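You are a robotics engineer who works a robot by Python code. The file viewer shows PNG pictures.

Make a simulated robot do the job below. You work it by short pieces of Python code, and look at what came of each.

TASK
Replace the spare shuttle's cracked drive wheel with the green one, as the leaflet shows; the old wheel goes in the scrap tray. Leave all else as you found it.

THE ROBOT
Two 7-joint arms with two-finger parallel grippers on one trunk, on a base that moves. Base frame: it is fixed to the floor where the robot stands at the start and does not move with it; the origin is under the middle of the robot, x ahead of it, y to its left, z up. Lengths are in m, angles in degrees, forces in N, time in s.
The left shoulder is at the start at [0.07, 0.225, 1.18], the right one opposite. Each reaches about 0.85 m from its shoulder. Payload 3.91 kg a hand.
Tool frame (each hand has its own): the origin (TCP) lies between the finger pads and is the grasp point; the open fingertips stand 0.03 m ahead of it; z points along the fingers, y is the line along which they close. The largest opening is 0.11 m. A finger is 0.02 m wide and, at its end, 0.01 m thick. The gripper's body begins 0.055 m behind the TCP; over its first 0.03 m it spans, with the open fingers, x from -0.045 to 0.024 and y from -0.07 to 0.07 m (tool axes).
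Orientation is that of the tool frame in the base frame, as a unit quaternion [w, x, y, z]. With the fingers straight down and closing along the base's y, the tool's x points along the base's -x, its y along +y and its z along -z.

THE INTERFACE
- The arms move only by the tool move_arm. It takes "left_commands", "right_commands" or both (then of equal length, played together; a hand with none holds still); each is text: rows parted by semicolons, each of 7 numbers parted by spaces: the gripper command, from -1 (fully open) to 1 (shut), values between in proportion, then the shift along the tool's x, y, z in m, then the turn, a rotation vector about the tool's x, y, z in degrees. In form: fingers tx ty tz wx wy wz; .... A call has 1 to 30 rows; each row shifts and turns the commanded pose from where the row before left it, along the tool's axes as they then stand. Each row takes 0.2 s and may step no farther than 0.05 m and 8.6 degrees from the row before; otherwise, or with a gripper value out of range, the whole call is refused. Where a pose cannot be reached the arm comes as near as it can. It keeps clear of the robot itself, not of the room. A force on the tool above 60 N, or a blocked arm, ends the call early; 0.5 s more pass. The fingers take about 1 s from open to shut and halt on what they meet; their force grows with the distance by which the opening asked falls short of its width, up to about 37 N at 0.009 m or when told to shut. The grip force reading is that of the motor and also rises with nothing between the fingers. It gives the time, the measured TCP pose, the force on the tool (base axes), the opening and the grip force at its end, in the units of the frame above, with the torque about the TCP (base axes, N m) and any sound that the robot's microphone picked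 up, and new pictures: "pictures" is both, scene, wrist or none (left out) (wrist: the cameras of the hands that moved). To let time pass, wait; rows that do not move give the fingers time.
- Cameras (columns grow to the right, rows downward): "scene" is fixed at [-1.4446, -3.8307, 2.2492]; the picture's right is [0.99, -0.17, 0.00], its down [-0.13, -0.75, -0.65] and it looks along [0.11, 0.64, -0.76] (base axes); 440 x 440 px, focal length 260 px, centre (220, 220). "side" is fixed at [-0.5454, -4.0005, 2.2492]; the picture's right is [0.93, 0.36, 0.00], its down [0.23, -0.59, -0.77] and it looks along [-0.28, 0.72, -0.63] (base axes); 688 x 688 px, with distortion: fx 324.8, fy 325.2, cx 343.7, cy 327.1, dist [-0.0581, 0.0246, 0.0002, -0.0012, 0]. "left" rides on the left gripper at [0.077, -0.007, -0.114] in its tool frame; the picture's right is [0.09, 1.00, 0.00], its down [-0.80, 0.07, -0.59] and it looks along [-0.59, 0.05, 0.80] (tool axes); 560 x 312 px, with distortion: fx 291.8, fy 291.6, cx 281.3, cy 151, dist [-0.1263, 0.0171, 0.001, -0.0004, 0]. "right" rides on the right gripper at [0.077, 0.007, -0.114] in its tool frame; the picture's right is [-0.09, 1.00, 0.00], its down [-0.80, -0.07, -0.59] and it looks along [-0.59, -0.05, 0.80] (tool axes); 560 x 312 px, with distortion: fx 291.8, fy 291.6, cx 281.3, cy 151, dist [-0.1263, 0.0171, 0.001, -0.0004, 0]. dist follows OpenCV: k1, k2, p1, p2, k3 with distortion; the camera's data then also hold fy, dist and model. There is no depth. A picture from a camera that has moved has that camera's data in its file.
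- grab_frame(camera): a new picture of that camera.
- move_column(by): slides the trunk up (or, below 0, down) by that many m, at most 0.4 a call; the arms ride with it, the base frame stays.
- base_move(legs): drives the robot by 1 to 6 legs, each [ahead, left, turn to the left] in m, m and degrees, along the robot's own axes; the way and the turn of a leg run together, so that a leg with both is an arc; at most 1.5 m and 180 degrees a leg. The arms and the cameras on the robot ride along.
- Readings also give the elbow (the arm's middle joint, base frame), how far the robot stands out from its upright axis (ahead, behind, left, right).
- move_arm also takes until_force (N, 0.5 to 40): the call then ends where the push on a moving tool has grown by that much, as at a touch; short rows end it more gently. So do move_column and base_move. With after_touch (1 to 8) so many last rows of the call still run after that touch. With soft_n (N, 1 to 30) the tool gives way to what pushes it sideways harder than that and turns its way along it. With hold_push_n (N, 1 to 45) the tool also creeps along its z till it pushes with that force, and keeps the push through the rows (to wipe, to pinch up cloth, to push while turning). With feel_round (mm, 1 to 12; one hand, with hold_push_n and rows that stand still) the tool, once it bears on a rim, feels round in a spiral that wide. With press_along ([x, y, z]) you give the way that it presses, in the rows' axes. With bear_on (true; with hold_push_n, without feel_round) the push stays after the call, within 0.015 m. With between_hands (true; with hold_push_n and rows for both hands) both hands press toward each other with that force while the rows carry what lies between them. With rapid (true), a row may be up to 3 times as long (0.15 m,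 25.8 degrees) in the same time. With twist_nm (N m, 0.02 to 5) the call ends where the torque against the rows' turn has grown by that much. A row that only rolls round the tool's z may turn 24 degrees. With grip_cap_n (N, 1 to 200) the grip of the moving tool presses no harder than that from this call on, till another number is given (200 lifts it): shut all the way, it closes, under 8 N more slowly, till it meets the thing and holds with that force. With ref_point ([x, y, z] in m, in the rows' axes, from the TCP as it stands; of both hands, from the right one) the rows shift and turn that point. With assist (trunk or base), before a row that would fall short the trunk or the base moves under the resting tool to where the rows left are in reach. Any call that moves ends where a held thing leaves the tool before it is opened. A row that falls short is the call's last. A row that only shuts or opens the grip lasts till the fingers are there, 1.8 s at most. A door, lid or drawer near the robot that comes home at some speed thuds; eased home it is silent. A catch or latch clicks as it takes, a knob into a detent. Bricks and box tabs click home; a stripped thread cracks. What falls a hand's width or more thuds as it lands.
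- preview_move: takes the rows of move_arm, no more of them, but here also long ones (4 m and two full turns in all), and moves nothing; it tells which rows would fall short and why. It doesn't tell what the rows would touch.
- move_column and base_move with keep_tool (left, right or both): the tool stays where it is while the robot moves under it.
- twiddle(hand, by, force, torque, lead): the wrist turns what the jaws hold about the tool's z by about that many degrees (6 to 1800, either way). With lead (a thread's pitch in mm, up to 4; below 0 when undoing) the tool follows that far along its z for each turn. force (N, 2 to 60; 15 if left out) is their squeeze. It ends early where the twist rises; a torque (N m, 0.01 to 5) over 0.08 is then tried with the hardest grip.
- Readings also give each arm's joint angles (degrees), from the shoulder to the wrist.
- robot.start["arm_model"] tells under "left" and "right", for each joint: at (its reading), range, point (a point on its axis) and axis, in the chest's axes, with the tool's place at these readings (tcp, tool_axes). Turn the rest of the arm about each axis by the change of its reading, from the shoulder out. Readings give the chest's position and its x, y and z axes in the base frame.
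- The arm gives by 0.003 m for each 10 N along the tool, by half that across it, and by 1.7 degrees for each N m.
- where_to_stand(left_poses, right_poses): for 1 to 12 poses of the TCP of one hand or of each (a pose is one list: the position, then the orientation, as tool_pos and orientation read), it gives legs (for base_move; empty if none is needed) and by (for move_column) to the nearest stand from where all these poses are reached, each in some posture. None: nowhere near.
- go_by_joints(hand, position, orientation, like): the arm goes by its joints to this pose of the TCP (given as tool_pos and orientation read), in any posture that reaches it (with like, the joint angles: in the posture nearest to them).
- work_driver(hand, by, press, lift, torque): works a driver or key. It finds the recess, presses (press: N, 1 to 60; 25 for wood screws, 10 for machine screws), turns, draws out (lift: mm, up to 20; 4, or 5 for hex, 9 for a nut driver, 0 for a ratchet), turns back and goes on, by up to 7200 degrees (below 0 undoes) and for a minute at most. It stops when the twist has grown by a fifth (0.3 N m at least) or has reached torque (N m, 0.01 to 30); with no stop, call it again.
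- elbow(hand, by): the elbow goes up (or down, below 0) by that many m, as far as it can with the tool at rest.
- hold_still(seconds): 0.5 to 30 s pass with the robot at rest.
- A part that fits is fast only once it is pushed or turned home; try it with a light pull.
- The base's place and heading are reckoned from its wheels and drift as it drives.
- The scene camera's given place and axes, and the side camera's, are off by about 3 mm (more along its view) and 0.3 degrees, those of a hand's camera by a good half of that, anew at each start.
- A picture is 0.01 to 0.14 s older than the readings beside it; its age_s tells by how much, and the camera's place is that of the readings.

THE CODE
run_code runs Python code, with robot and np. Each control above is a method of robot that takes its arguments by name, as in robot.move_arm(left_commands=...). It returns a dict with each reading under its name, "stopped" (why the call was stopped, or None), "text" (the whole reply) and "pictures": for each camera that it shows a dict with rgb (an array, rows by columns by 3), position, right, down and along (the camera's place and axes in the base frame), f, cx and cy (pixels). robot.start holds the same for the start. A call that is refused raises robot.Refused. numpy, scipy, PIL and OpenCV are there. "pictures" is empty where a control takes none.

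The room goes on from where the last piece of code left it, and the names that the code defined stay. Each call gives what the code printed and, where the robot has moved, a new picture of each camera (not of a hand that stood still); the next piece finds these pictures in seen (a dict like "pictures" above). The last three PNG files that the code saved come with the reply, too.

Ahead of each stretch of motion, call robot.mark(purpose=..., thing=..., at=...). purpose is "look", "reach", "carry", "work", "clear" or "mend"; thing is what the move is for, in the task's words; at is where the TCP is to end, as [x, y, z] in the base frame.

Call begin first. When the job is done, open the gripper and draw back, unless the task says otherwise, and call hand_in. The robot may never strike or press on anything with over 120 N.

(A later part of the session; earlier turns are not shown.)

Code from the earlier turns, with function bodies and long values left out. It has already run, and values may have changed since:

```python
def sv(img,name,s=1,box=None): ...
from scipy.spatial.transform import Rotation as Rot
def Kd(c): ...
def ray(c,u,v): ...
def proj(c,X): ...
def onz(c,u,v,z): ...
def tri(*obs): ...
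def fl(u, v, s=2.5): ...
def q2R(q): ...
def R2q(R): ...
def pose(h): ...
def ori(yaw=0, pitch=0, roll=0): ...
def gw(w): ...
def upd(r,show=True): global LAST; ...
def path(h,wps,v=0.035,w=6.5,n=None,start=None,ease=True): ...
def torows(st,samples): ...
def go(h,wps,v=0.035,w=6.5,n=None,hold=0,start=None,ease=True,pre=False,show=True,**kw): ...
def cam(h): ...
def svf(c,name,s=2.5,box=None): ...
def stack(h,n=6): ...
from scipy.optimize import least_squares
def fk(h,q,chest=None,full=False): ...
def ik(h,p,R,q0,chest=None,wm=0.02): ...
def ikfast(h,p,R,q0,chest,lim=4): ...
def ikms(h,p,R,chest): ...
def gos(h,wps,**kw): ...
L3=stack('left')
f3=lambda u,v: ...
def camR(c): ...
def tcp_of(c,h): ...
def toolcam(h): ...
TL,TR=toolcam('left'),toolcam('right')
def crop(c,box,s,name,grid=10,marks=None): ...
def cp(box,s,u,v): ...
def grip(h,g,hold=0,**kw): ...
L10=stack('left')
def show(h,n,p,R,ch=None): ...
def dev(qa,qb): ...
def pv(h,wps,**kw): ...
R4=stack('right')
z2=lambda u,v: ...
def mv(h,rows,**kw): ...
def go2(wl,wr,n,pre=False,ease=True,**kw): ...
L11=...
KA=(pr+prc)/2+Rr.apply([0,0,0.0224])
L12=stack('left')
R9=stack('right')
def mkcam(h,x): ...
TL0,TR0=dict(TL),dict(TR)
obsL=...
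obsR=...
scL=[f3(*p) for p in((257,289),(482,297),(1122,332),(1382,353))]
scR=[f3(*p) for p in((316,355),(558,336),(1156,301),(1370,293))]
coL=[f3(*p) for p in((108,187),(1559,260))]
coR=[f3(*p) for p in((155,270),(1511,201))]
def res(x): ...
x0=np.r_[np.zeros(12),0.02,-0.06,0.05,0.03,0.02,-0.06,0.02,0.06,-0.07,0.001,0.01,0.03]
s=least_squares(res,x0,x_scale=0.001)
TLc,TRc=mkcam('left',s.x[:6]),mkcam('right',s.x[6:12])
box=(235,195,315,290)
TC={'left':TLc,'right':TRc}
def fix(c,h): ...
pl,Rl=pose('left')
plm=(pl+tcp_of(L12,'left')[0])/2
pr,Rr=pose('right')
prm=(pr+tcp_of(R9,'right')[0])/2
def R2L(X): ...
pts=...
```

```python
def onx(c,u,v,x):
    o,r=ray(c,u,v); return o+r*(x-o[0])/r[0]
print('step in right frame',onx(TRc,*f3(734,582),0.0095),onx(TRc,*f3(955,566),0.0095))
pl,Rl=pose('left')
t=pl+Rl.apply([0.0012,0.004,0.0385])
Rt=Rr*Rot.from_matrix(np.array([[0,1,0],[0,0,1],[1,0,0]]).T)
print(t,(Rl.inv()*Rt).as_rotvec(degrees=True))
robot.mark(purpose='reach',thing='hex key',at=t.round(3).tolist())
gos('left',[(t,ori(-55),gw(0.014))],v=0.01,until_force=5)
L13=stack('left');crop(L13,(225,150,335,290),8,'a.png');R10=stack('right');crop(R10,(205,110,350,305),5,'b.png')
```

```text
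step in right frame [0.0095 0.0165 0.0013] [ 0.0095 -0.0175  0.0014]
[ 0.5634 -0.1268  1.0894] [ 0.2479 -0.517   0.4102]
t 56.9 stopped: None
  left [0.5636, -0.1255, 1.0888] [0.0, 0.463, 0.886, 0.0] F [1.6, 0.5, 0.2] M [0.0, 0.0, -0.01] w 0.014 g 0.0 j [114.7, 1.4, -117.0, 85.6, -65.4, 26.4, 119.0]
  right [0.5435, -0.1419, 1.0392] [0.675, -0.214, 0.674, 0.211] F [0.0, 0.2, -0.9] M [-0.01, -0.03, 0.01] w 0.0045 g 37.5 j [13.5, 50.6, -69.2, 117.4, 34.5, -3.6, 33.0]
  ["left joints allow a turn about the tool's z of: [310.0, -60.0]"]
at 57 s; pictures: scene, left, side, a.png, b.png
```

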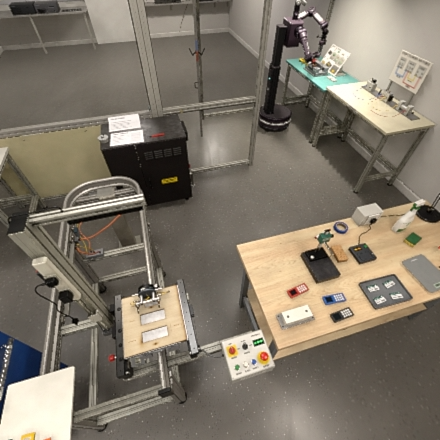

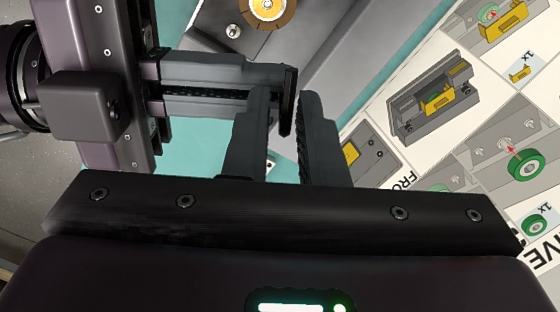

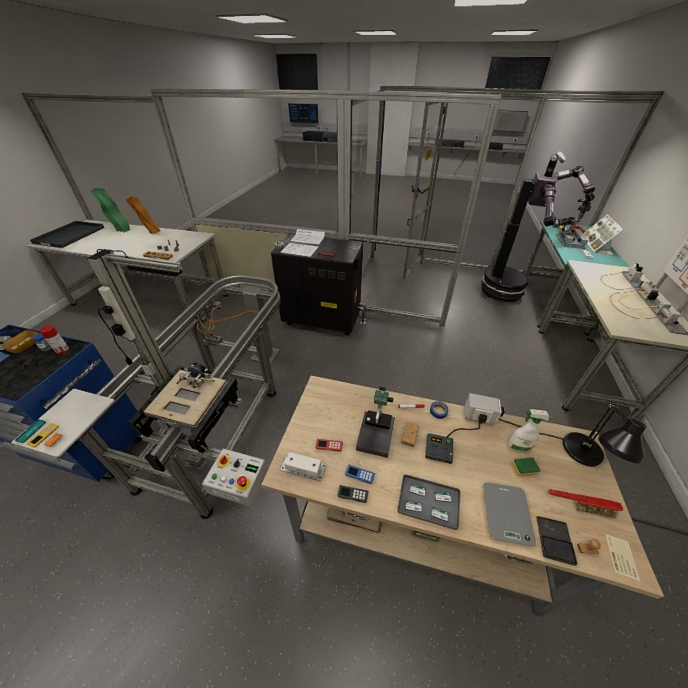

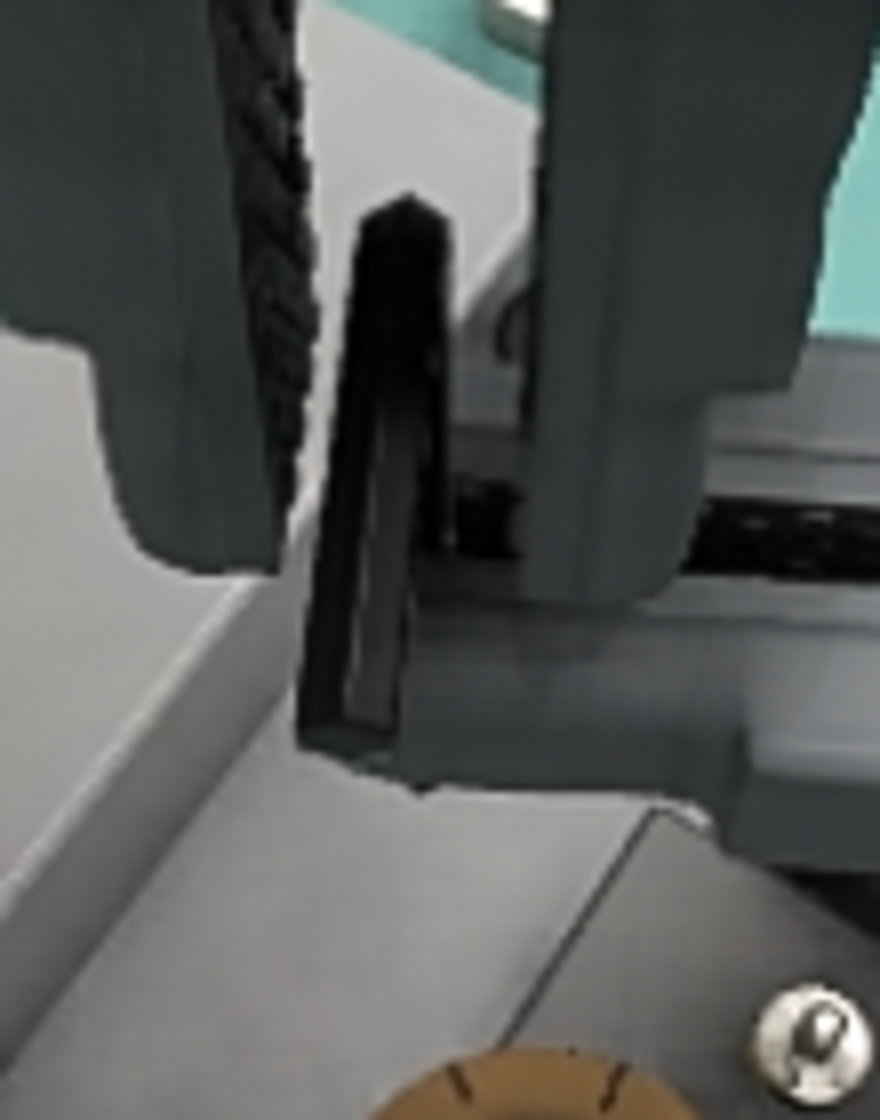

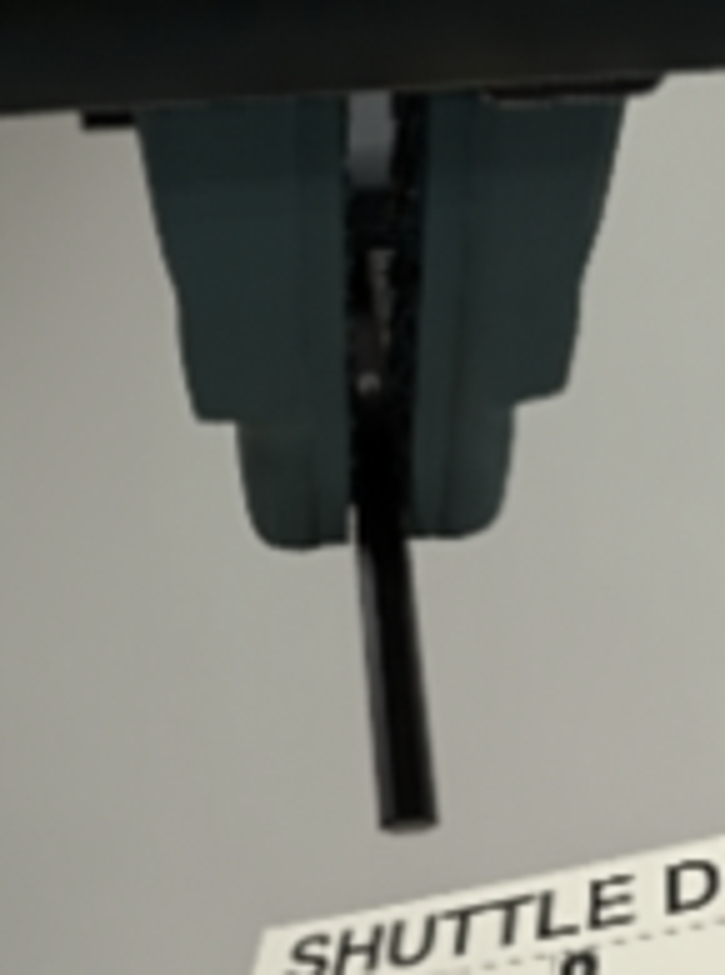

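```python
box=(225,150,335,290)
print('end',onz(TLc,*cp(box,8,348,740),0.003),'bend',onz(TLc,*cp(box,8,400,260),0.003),'gap',onz(TLc,*cp(box,8,470,478),0.04),onz(TLc,*cp(box,8,470,556),0.04),onz(TLc,*cp(box,8,760,498),0.04),onz(TLc,*cp(box,8,760,577),0.04))
print('tip',onz(TLc,*cp(box,8,422,796),0.092), 'edge',onz(TLc,*cp(box,8,447,520),0.04))
```

```text
end [0.0305 0.0005 0.003 ] bend [0.0016 0.0005 0.003 ] gap [-0.0038 -0.0036  0.04  ] [ 0.0024 -0.004   0.04  ] [-0.0039 -0.0244  0.04  ] [ 0.0023 -0.0244  0.04  ]
tip [ 0.0017 -0.0004  0.092 ] edge [-0.0003 -0.0022  0.04  ]
at 57 s; pictures: none, as the robot has not moved
```

```python
mv('left',[(0.9,-0.0006,0.0003,0),(1,),(1,),(1,)])
HO_L=pose('left');HO_R=pose('right')
L14=stack('left');crop(L14,(225,150,335,290),6,'a.png')
```

```text
t 58.5 stopped: None
  left [0.5637, -0.1268, 1.0896] [-0.001, 0.463, 0.886, 0.0] F [0.6, 0.6, -0.3] M [0.0, -0.01, -0.01] w 0.0044 g 37.6 j [114.7, 1.0, -117.0, 85.0, -65.6, 26.7, 118.8]
  right [0.5434, -0.1419, 1.0392] [0.675, -0.213, 0.674, 0.21] F [-0.5, -0.1, -0.6] M [0.03, 0.0, 0.01] w 0.0045 g 36.6 j [13.5, 50.6, -69.2, 117.3, 34.5, -3.6, 33.0]
  ["left joints allow a turn about the tool's z of: [310.0, -60.0]"]
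at 58 s; pictures: scene, right, left, side, a.png
```

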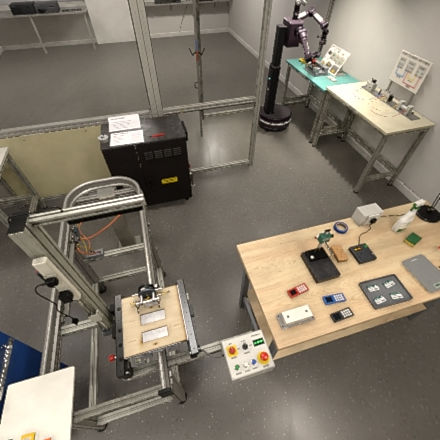

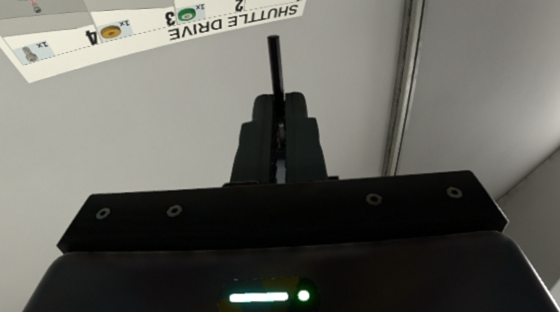

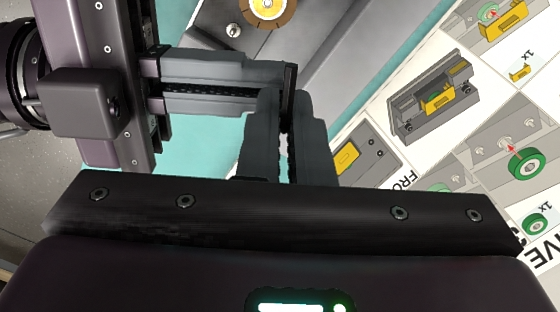

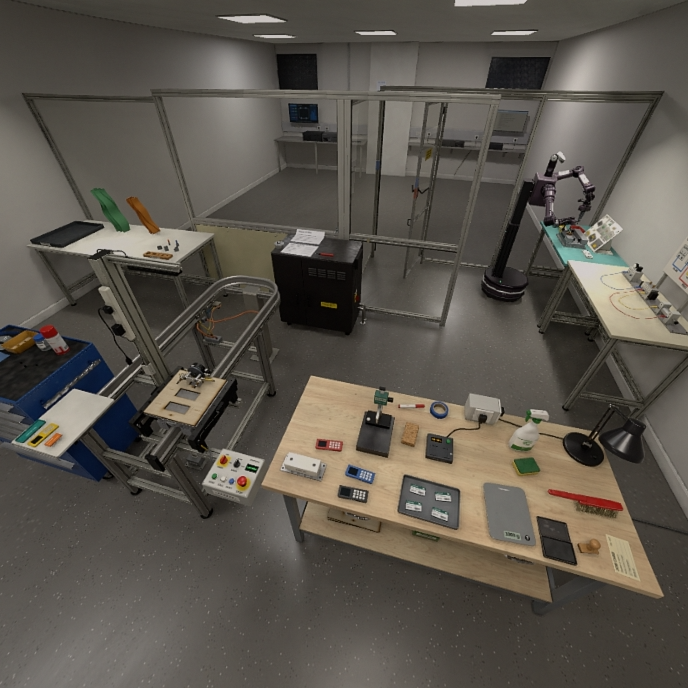

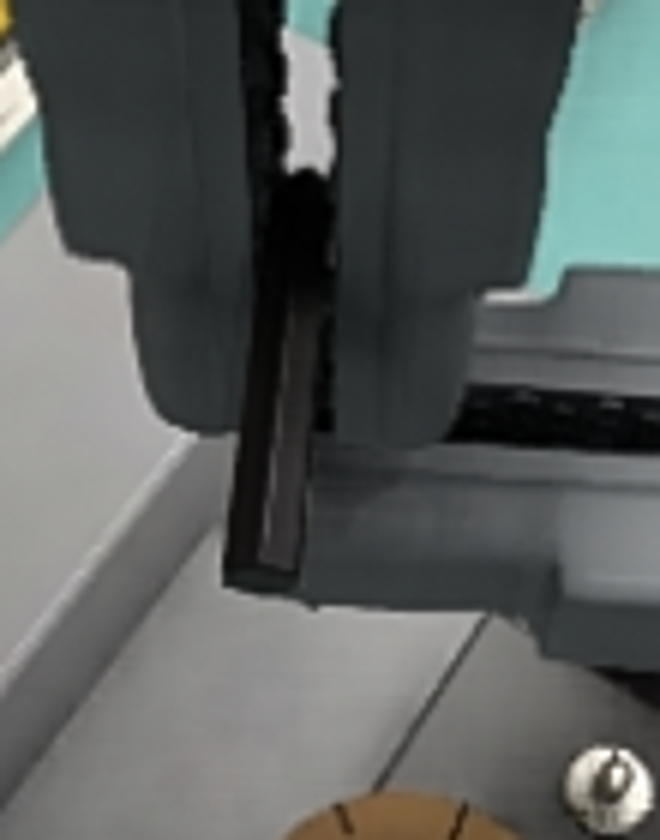

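```python
pr,Rr=pose('right')
wps=[(pr+Rr.apply([0,0,-0.035]),Rr,gw(0.04)),((0.485,-0.22,1.02),ori(48,65),gw(0.05)),((0.495,-0.25,0.985),ori(62,35),gw(0.05))]
print(pv('right',wps))
robot.mark(purpose='clear',thing='hex key',at=[0.495,-0.25,0.985])
grip('right',gw(0.03))
gos('right',wps)
L15=stack('left');R11=stack('right');crop(L15,(225,170,335,312),7,'a.png');svf(R11,'r.png',3)
```

```text
(14, 'every row is in reach')
t 59.2 stopped: None
  left [0.5636, -0.127, 1.0892] [-0.001, 0.463, 0.886, 0.0] F [0.4, -0.3, 0.1] M [-0.01, 0.02, 0.02] w 0.0044 g 37.2 j [114.7, 1.0, -117.0, 85.0, -65.6, 26.7, 118.8]
  right [0.544, -0.1402, 1.0392] [0.675, -0.211, 0.675, 0.21] F [0.0, 0.2, -0.4] M [0.03, -0.01, 0.0] w 0.0295 g 0.1 j [13.5, 50.6, -69.2, 117.3, 34.4, -3.6, 33.1]
  ["right joints allow a turn about the tool's z of: [170.0, -210.0]"]
t 62.5 stopped: None
  left [0.5638, -0.127, 1.0893] [-0.001, 0.463, 0.886, 0.0] F [-0.7, -0.1, 0.5] M [0.0, -0.03, 0.04] w 0.0044 g 36.7 j [114.7, 1.1, -116.9, 85.2, -65.7, 26.7, 118.9]
  right [0.4933, -0.2509, 0.9847] [0.258, -0.493, 0.816, 0.156] F [-0.8, 0.8, -1.0] M [-0.03, 0.01, 0.0] w 0.0494 g 0.0 j [38.0, 71.0, -59.2, 123.2, -47.6, -10.3, 63.5]
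  ["right joints allow a turn about the tool's z of: [110.0, -240.0]"]
at 62 s; pictures: scene, right, side, a.png, r.png
```

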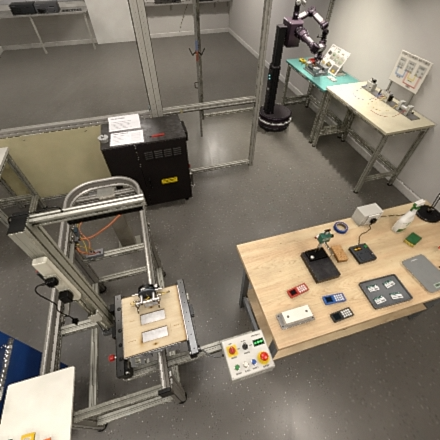

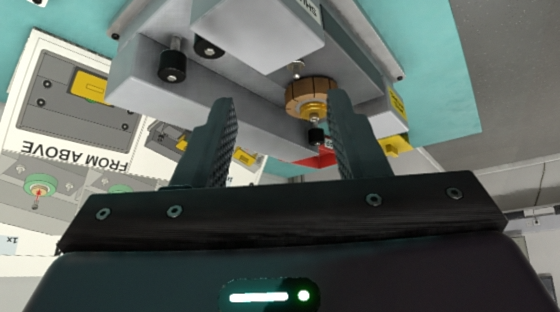

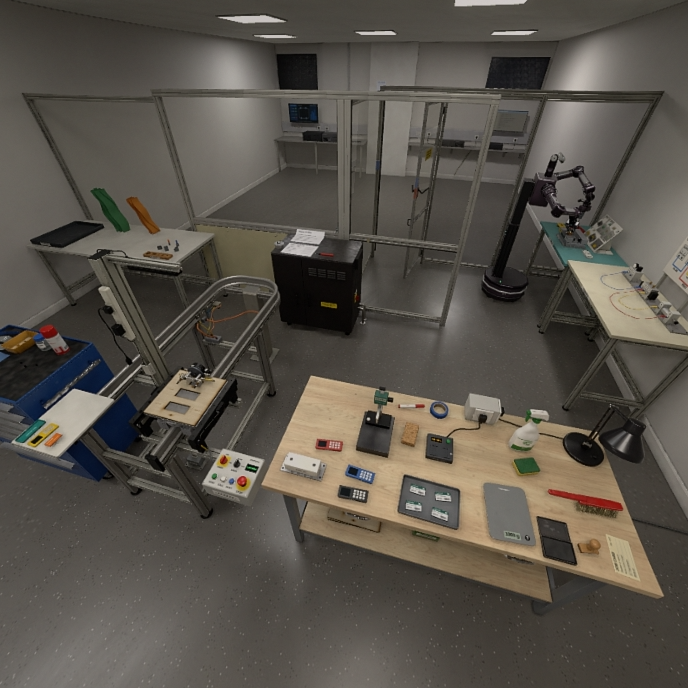

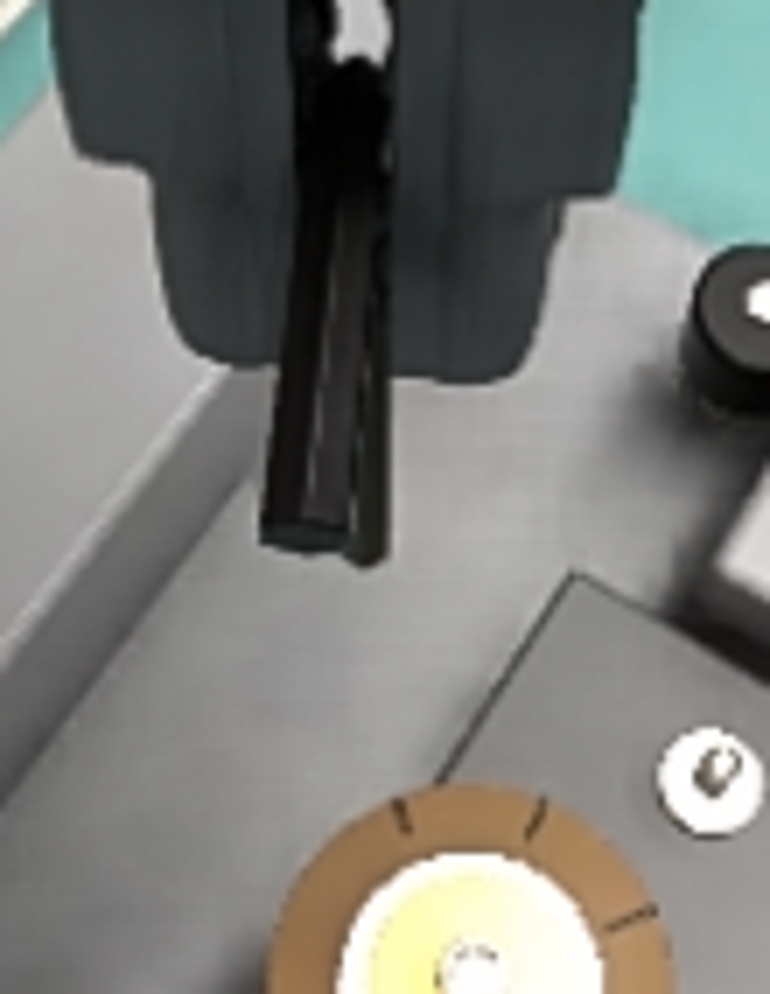

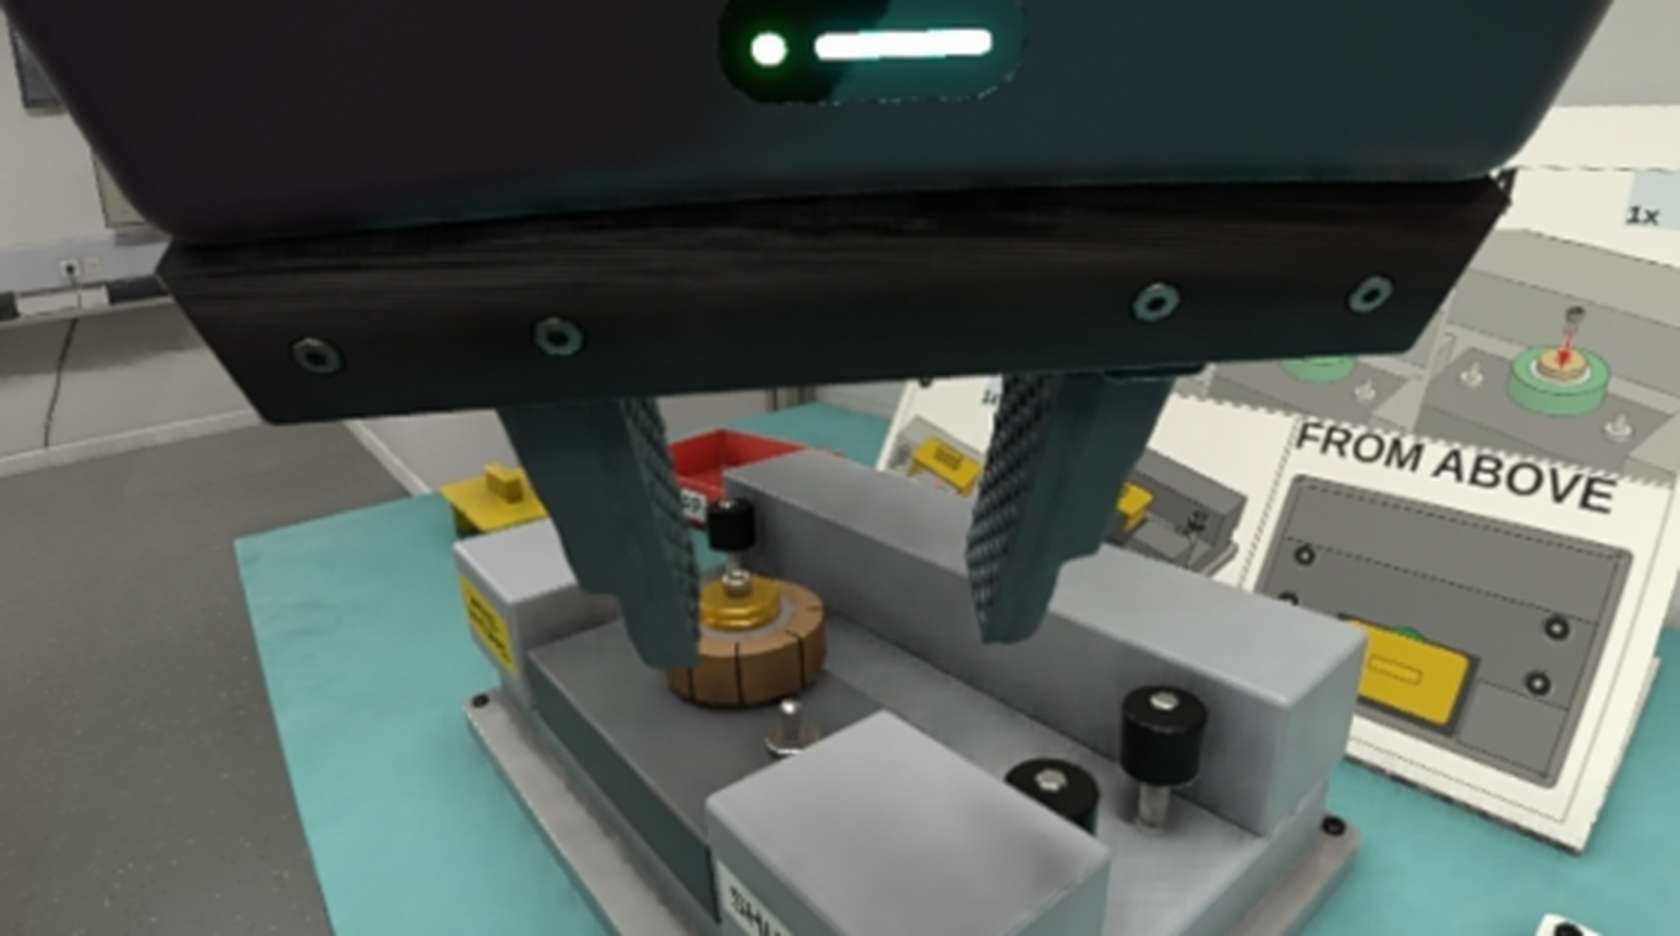

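```python
FL=lambda c:fix(c,'left');FR=lambda c:fix(c,'right')
boxr=(210,170,290,250);crop(R11,boxr,12,'a.png')
X,e=tri((FL(L10),*f3(929,629)),(FL(L11),*f3(872,914)),(FR(R11),*f3(736,577)));print(X,e)
print(tri((FL(L10),*f3(929,629)),(FR(R11),*f3(736,577))),tri((FL(L11),*f3(872,914)),(FR(R11),*f3(736,577))))
print('tip',onz(TLc,*cp((225,170,335,312),7,366,550),0.092))
print('roller BR',tri((FL(L13),*f3(0,0)),(FR(R11),*f3(1163,700))) if 0 else tri((FL(L12),*f3(881,621)),(FR(R11),*f3(1163,700))))
print('roller FR',tri((FL(L10),*f3(1030,430)),(FR(R11),*f3(1050,778))))
print('pinR top',tri((FL(L11),*f3(956,847)),(FR(R11),*f3(790,705))))
```

```text
[ 0.5357 -0.1131  0.9122] [0.0015, 0.0014, 0.0004]
(array([ 0.5351, -0.1142,  0.9125]), [0.0006, 0.0006]) (array([ 0.5366, -0.1121,  0.9116]), [0.0, 0.0])
tip [ 0.001 -0.     0.092]
roller BR (array([ 0.6176, -0.2251,  0.8897]), [0.0005, 0.0005])
roller FR (array([ 0.5641, -0.2319,  0.8903]), [0.0014, 0.0014])
pinR top (array([ 0.5283, -0.161 ,  0.8898]), [0.0005, 0.0005])
at 62 s; pictures: a.png
```

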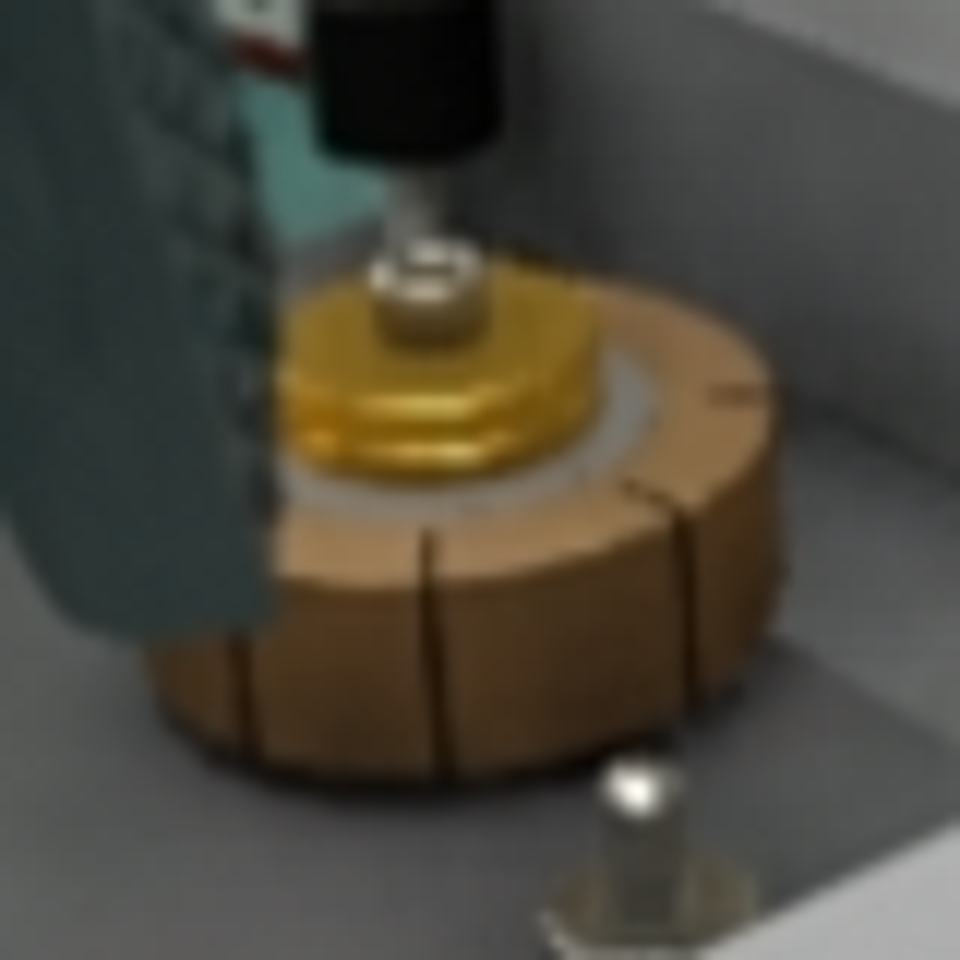

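```python
SCREW=np.array([0.5357,-0.1131,0.912])
t=SCREW+[0,0,0.092+0.011]
robot.mark(purpose='reach',thing='wheel screw (with the hex key)',at=t.round(3).tolist())
gos('left',[(t,ori(-95),None)],v=0.02)
L16=stack('left');R12=stack('right');boxl=(245,205,315,285);crop(L16,boxl,12,'a.png');boxr=(205,140,295,240);crop(R12,boxr,10,'b.png')
```

```text
t 64.5 stopped: None
  left [0.5362, -0.1136, 1.0156] [0.002, 0.737, 0.676, 0.001] F [0.9, -0.4, 0.1] M [0.02, 0.02, 0.01] w 0.0044 g 37.1 j [112.7, 0.2, -126.6, 93.1, -52.4, 20.4, 87.7]
  right [0.4932, -0.2511, 0.9839] [0.258, -0.493, 0.816, 0.156] F [-0.9, -0.6, 0.0] M [0.02, 0.05, 0.0] w 0.0494 g 0.1 j [37.9, 71.0, -59.3, 123.1, -47.4, -10.2, 63.3]
  ["left joints allow a turn about the tool's z of: [270.0, -100.0]"]
at 64 s; pictures: scene, left, side, a.png, b.png
```

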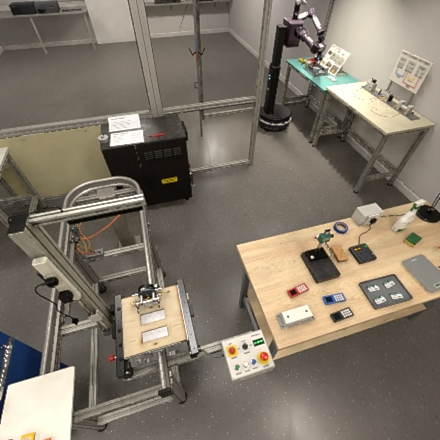

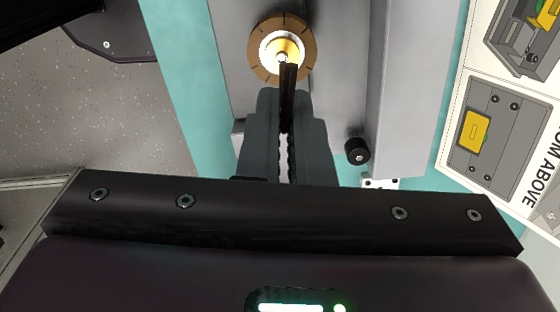

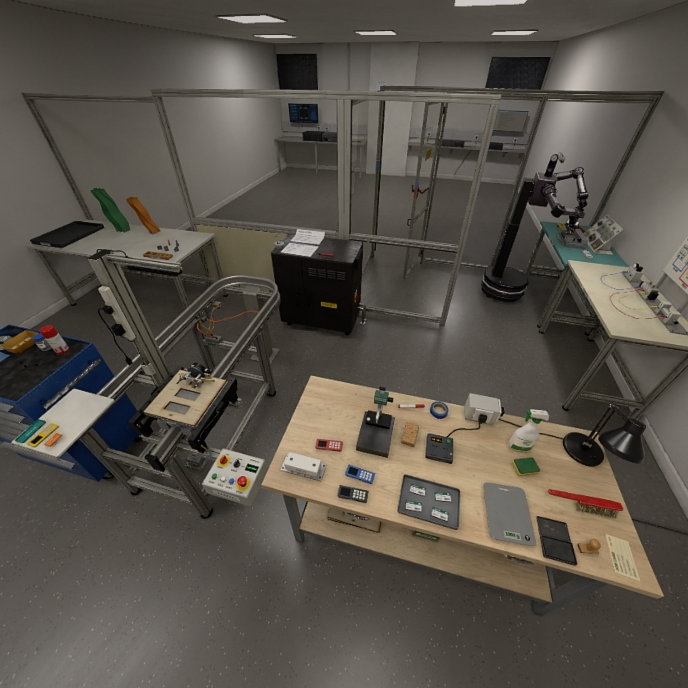

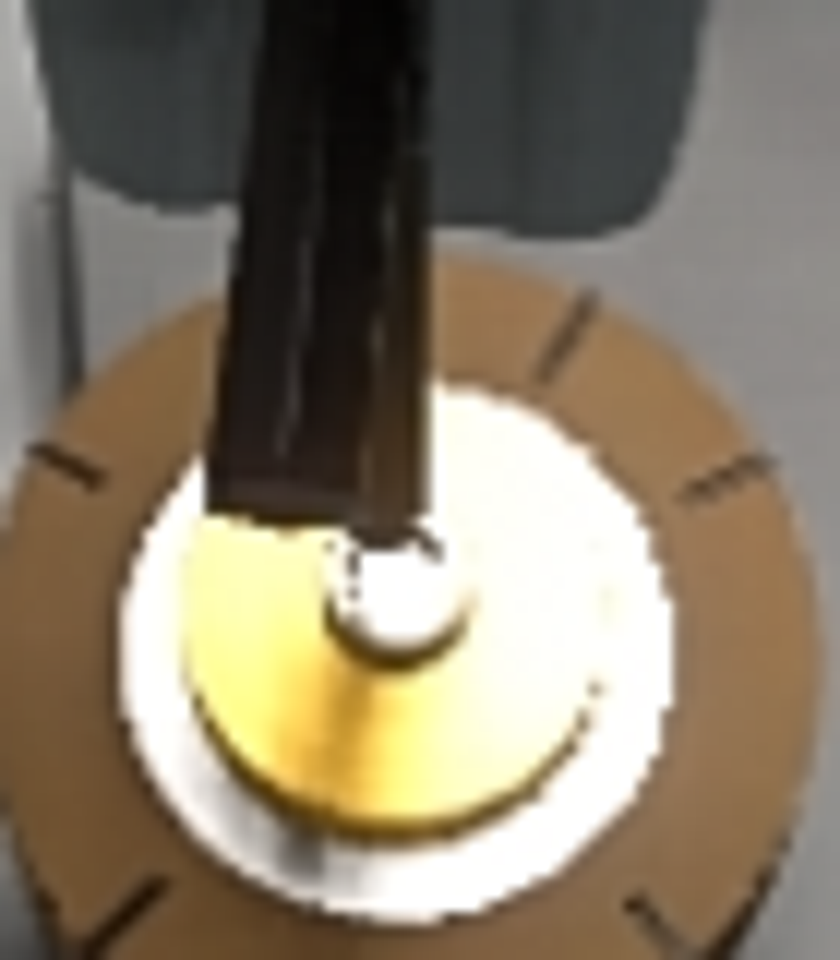

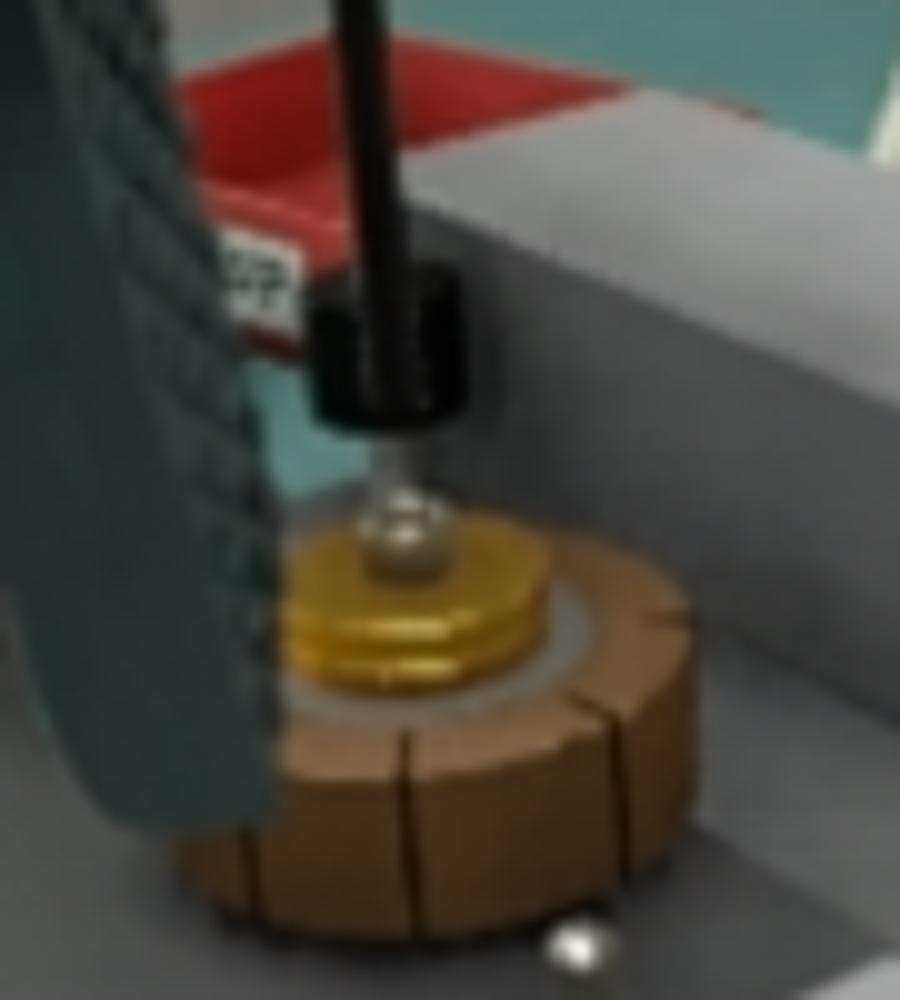

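```python
tip,e1=tri((FL(L16),*cp(boxl,12,387,522)),(FR(R12),*cp(boxr,10,393,395)))
hd,e2=tri((FL(L16),*cp(boxl,12,397,578)),(FR(R12),*cp(boxr,10,406,516)))
print(tip,e1,hd,e2,hd-tip)
print(onz(TLc,*cp(boxl,12,387,522),0.092),onz(TLc,*cp(boxl,12,397,578),0.104))
print('washer dia',np.linalg.norm(onz(FL(L16),*cp(boxl,12,186,605),hd[2]-0.005)-onz(FL(L16),*cp(boxl,12,612,610),hd[2]-0.005)),'head',np.linalg.norm(onz(FL(L16),*cp(boxl,12,325,595),hd[2]-0.003)-onz(FL(L16),*cp(boxl,12,469,600),hd[2]-0.003)))
# heights down the front of the stack in the right picture
c=FR(R12)
def height(c,uv,ax,rad):
    o,r=ray(c,*uv);d=r[:2]/np.linalg.norm(r[:2]);s=((ax[:2]-o[:2])@d-rad)/np.linalg.norm(r[:2]);return (o+r*s)[2]
for n,uv,rad in (('head bottom',(409,583),0.00425),('washer top',(413,622),0.0135),('washer bottom',(416,696),0.0135),('wheel top',(415,778),0.027),('wheel bottom',(422,940),0.027)):
    print(n,height(c,cp(boxr,10,*uv),hd,rad))
```

```text
[ 0.5367 -0.1127  0.9244] [0.0003, 0.0003] [ 0.5363 -0.1137  0.9115] [0.0004, 0.0004] [-0.0004 -0.001  -0.0129]
[0.0009 0.     0.092 ] [ 0.0002 -0.0005  0.104 ]
washer dia 0.02715258851454466 head 0.00911159731950415
head bottom 0.9060990413695663
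washer top 0.906312299738437
washer bottom 0.898199091369006
wheel top 0.896676645008385
wheel bottom 0.878815349217049
at 64 s; pictures: none, as the robot has not moved
```

```python
pl,Rl=pose('left')
gos('left',[(pl+[-0.0004,-0.0009,-0.007],Rl,None)],v=0.005,pictures='none')
DRV_L=pose('left')
robot.mark(purpose='work',thing='wheel screw (loosen with the hex key)',at=(DRV_L[0]-[0,0,0.008]).round(3).tolist())
r=upd(robot.work_driver(hand='left',by=-200,press=10,lift=5))
L17=stack('left');R13=stack('right');crop(L17,(225,170,335,312),7,'a.png');crop(R13,boxr,10,'b.png')
```

```text
t 65.3 stopped: None
  left [0.5339, -0.1137, 1.0083] [0.002, 0.736, 0.677, 0.002] F [0.0, 0.3, 0.3] M [-0.01, 0.01, 0.02] w 0.0044 g 37.1 j [111.7, -0.1, -127.0, 92.7, -52.1, 19.6, 87.7]
  right [0.4932, -0.2511, 0.9839] [0.258, -0.493, 0.816, 0.156] F [0.7, -0.9, -0.1] M [-0.04, 0.01, 0.02] w 0.0494 g 0.1 j [37.9, 71.0, -59.3, 123.1, -47.4, -10.2, 63.3]
  ["left joints allow a turn about the tool's z of: [270.0, -100.0]"]
t 96.0 stopped: None
  left [0.534, -0.1144, 1.0022] [0.008, 0.386, 0.923, 0.002] F [-0.2, 0.4, 0.4] M [-0.03, 0.03, -0.04] w 0.0044 g 37.5 j [84.1, 9.3, -93.8, 85.5, -84.3, -6.3, 120.9]
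  right [0.4933, -0.251, 0.9843] [0.258, -0.493, 0.816, 0.155] F [0.1, -0.6, -0.3] M [0.0, -0.01, -0.03] w 0.0494 g 0.1 j [38.0, 71.0, -59.2, 123.1, -47.5, -10.2, 63.4]
  ['turned: -199.0']
at 96 s; pictures: scene, left, side, a.png, b.png
```

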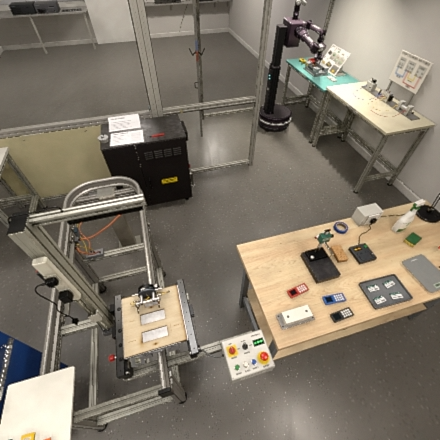

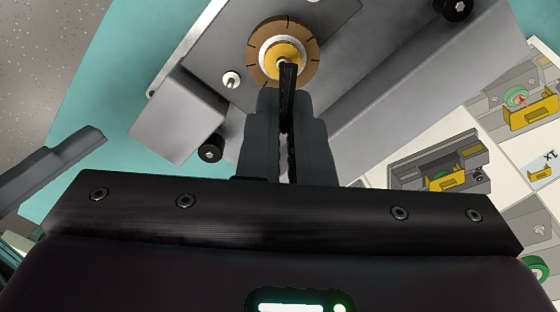

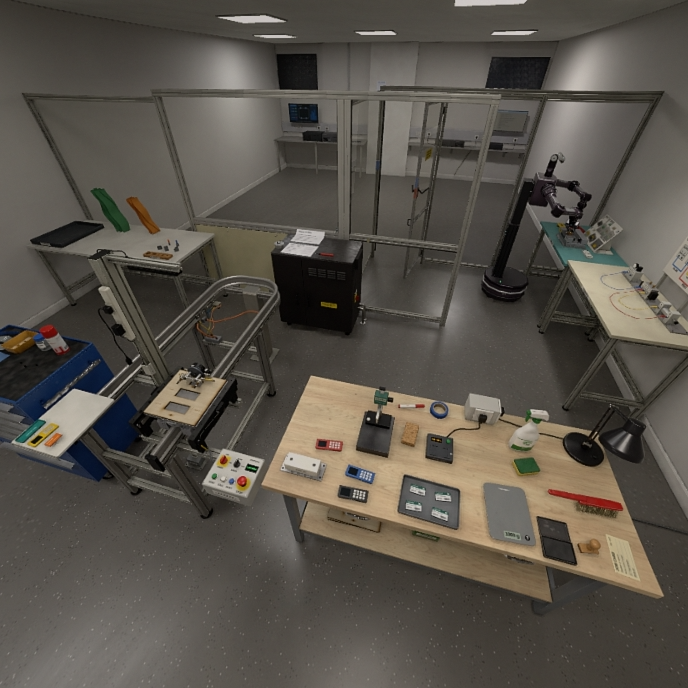

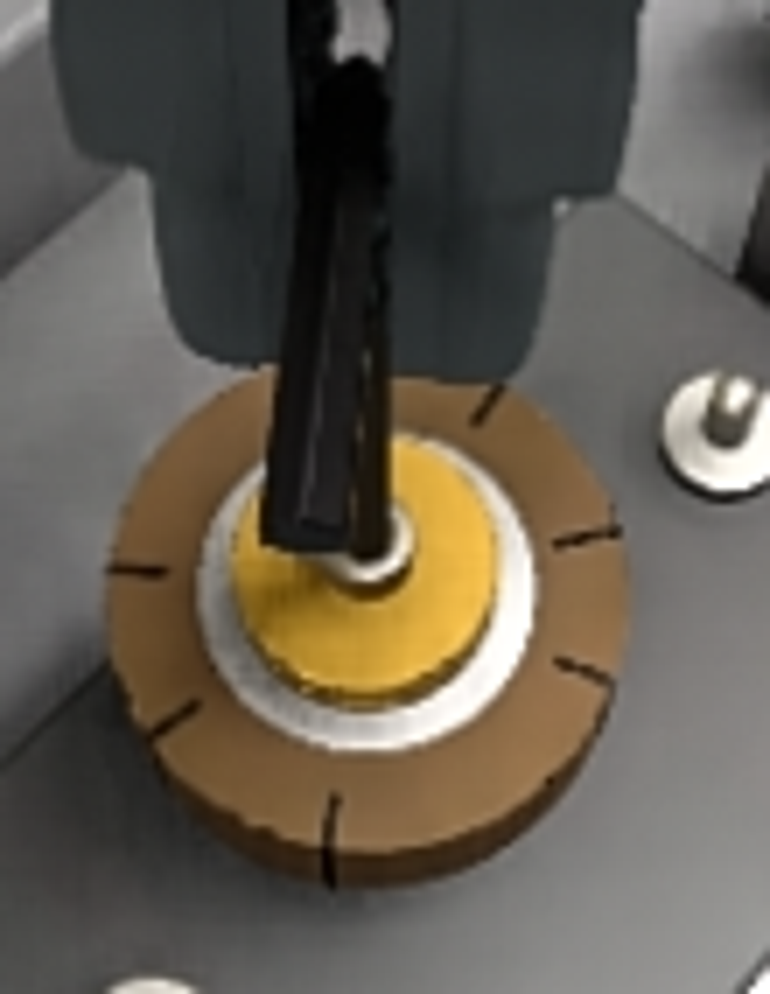

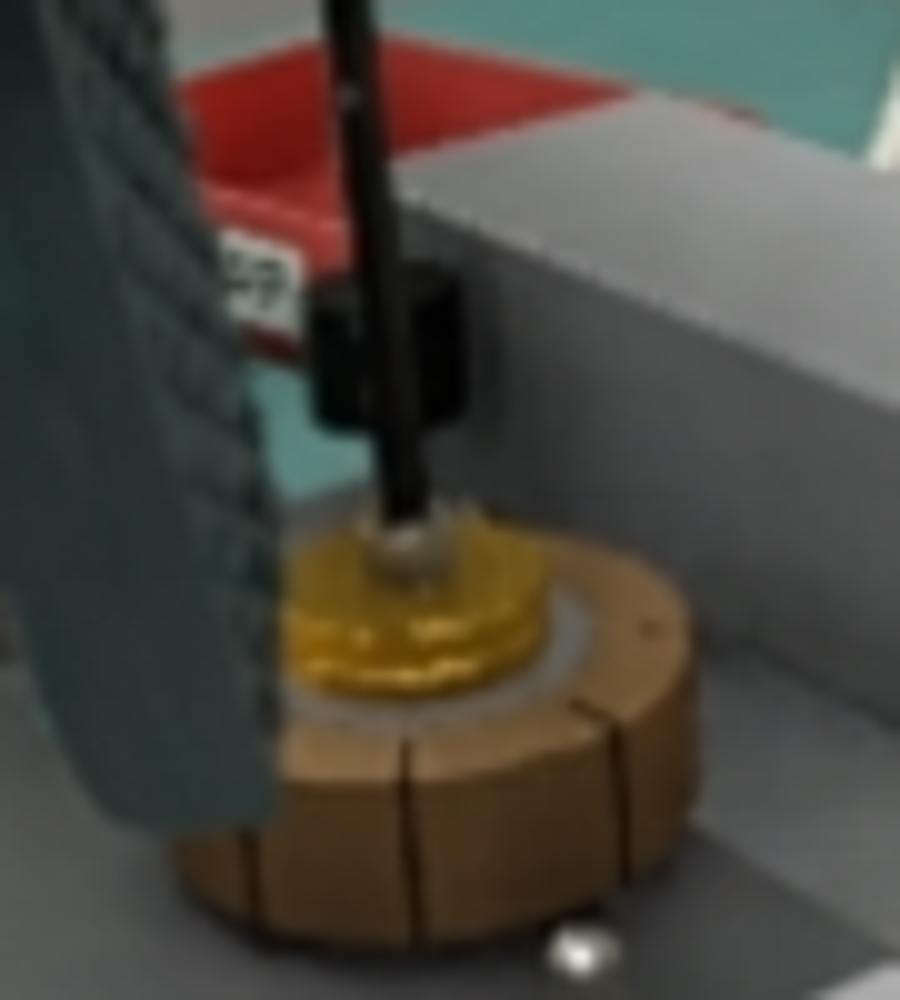

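```python
pl,Rl=pose('left');pr,Rr=pose('right')
wl=[(pl+Rl.apply([0,0,-0.022]),Rl,None),((0.52,-0.04,1.05),ori(-55,12),None),((0.50,0.045,1.04),ori(-58,25),None)]
robot.mark(purpose='clear',thing='wheel screw (hex key out)',at=[0.50,0.045,1.04])
gos('left',wl,v=0.025)
SCREW=np.array([0.5358,-0.1137,0.9118])
t=SCREW+[0,0,0.03+0.018]
robot.mark(purpose='reach',thing='wheel screw',at=t.round(3).tolist())
gos('right',[((0.525,-0.15,0.985),ori(57,10),gw(0.03)),(t,ori(55),gw(0.022))],v=0.025)
L18=stack('left');R14=stack('right');svf(L18,'l.png',3);boxg=(235,170,325,275);crop(R14,boxg,10,'b.png')
```

```text
t 99.1 stopped: None
  left [0.499, 0.0437, 1.04] [0.188, 0.474, 0.854, -0.102] F [-0.2, -0.4, 0.5] M [0.0, 0.0, 0.04] w 0.0044 g 37.1 j [90.6, 61.7, -101.4, 126.6, -56.2, -8.7, 93.2]
  right [0.4938, -0.2504, 0.983] [0.259, -0.493, 0.816, 0.155] F [0.5, -0.2, -0.2] M [0.01, -0.01, 0.01] w 0.0494 g 0.0 j [37.7, 70.8, -59.5, 122.6, -47.1, -10.2, 62.8]
  ["left joints allow a turn about the tool's z of: [270.0, -80.0]"]
t 101.6 stopped: None
  left [0.5008, 0.0442, 1.0401] [0.188, 0.473, 0.855, -0.103] F [0.2, 0.3, -1.1] M [0.0, 0.0, 0.02] w 0.0044 g 37.1 j [92.4, 61.8, -102.4, 127.1, -56.3, -8.0, 94.0]
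  right [0.5347, -0.1114, 0.9605] [-0.001, -0.462, 0.887, -0.001] F [0.5, 0.3, -0.1] M [0.02, -0.02, -0.01] w 0.0268 g 0.0 j [78.3, 16.0, -93.3, 87.2, -82.8, -11.2, 105.7]
  ["right joints allow a turn about the tool's z of: [60.0, -300.0]"]
at 102 s; pictures: scene, right, left, side, l.png, b.png
```

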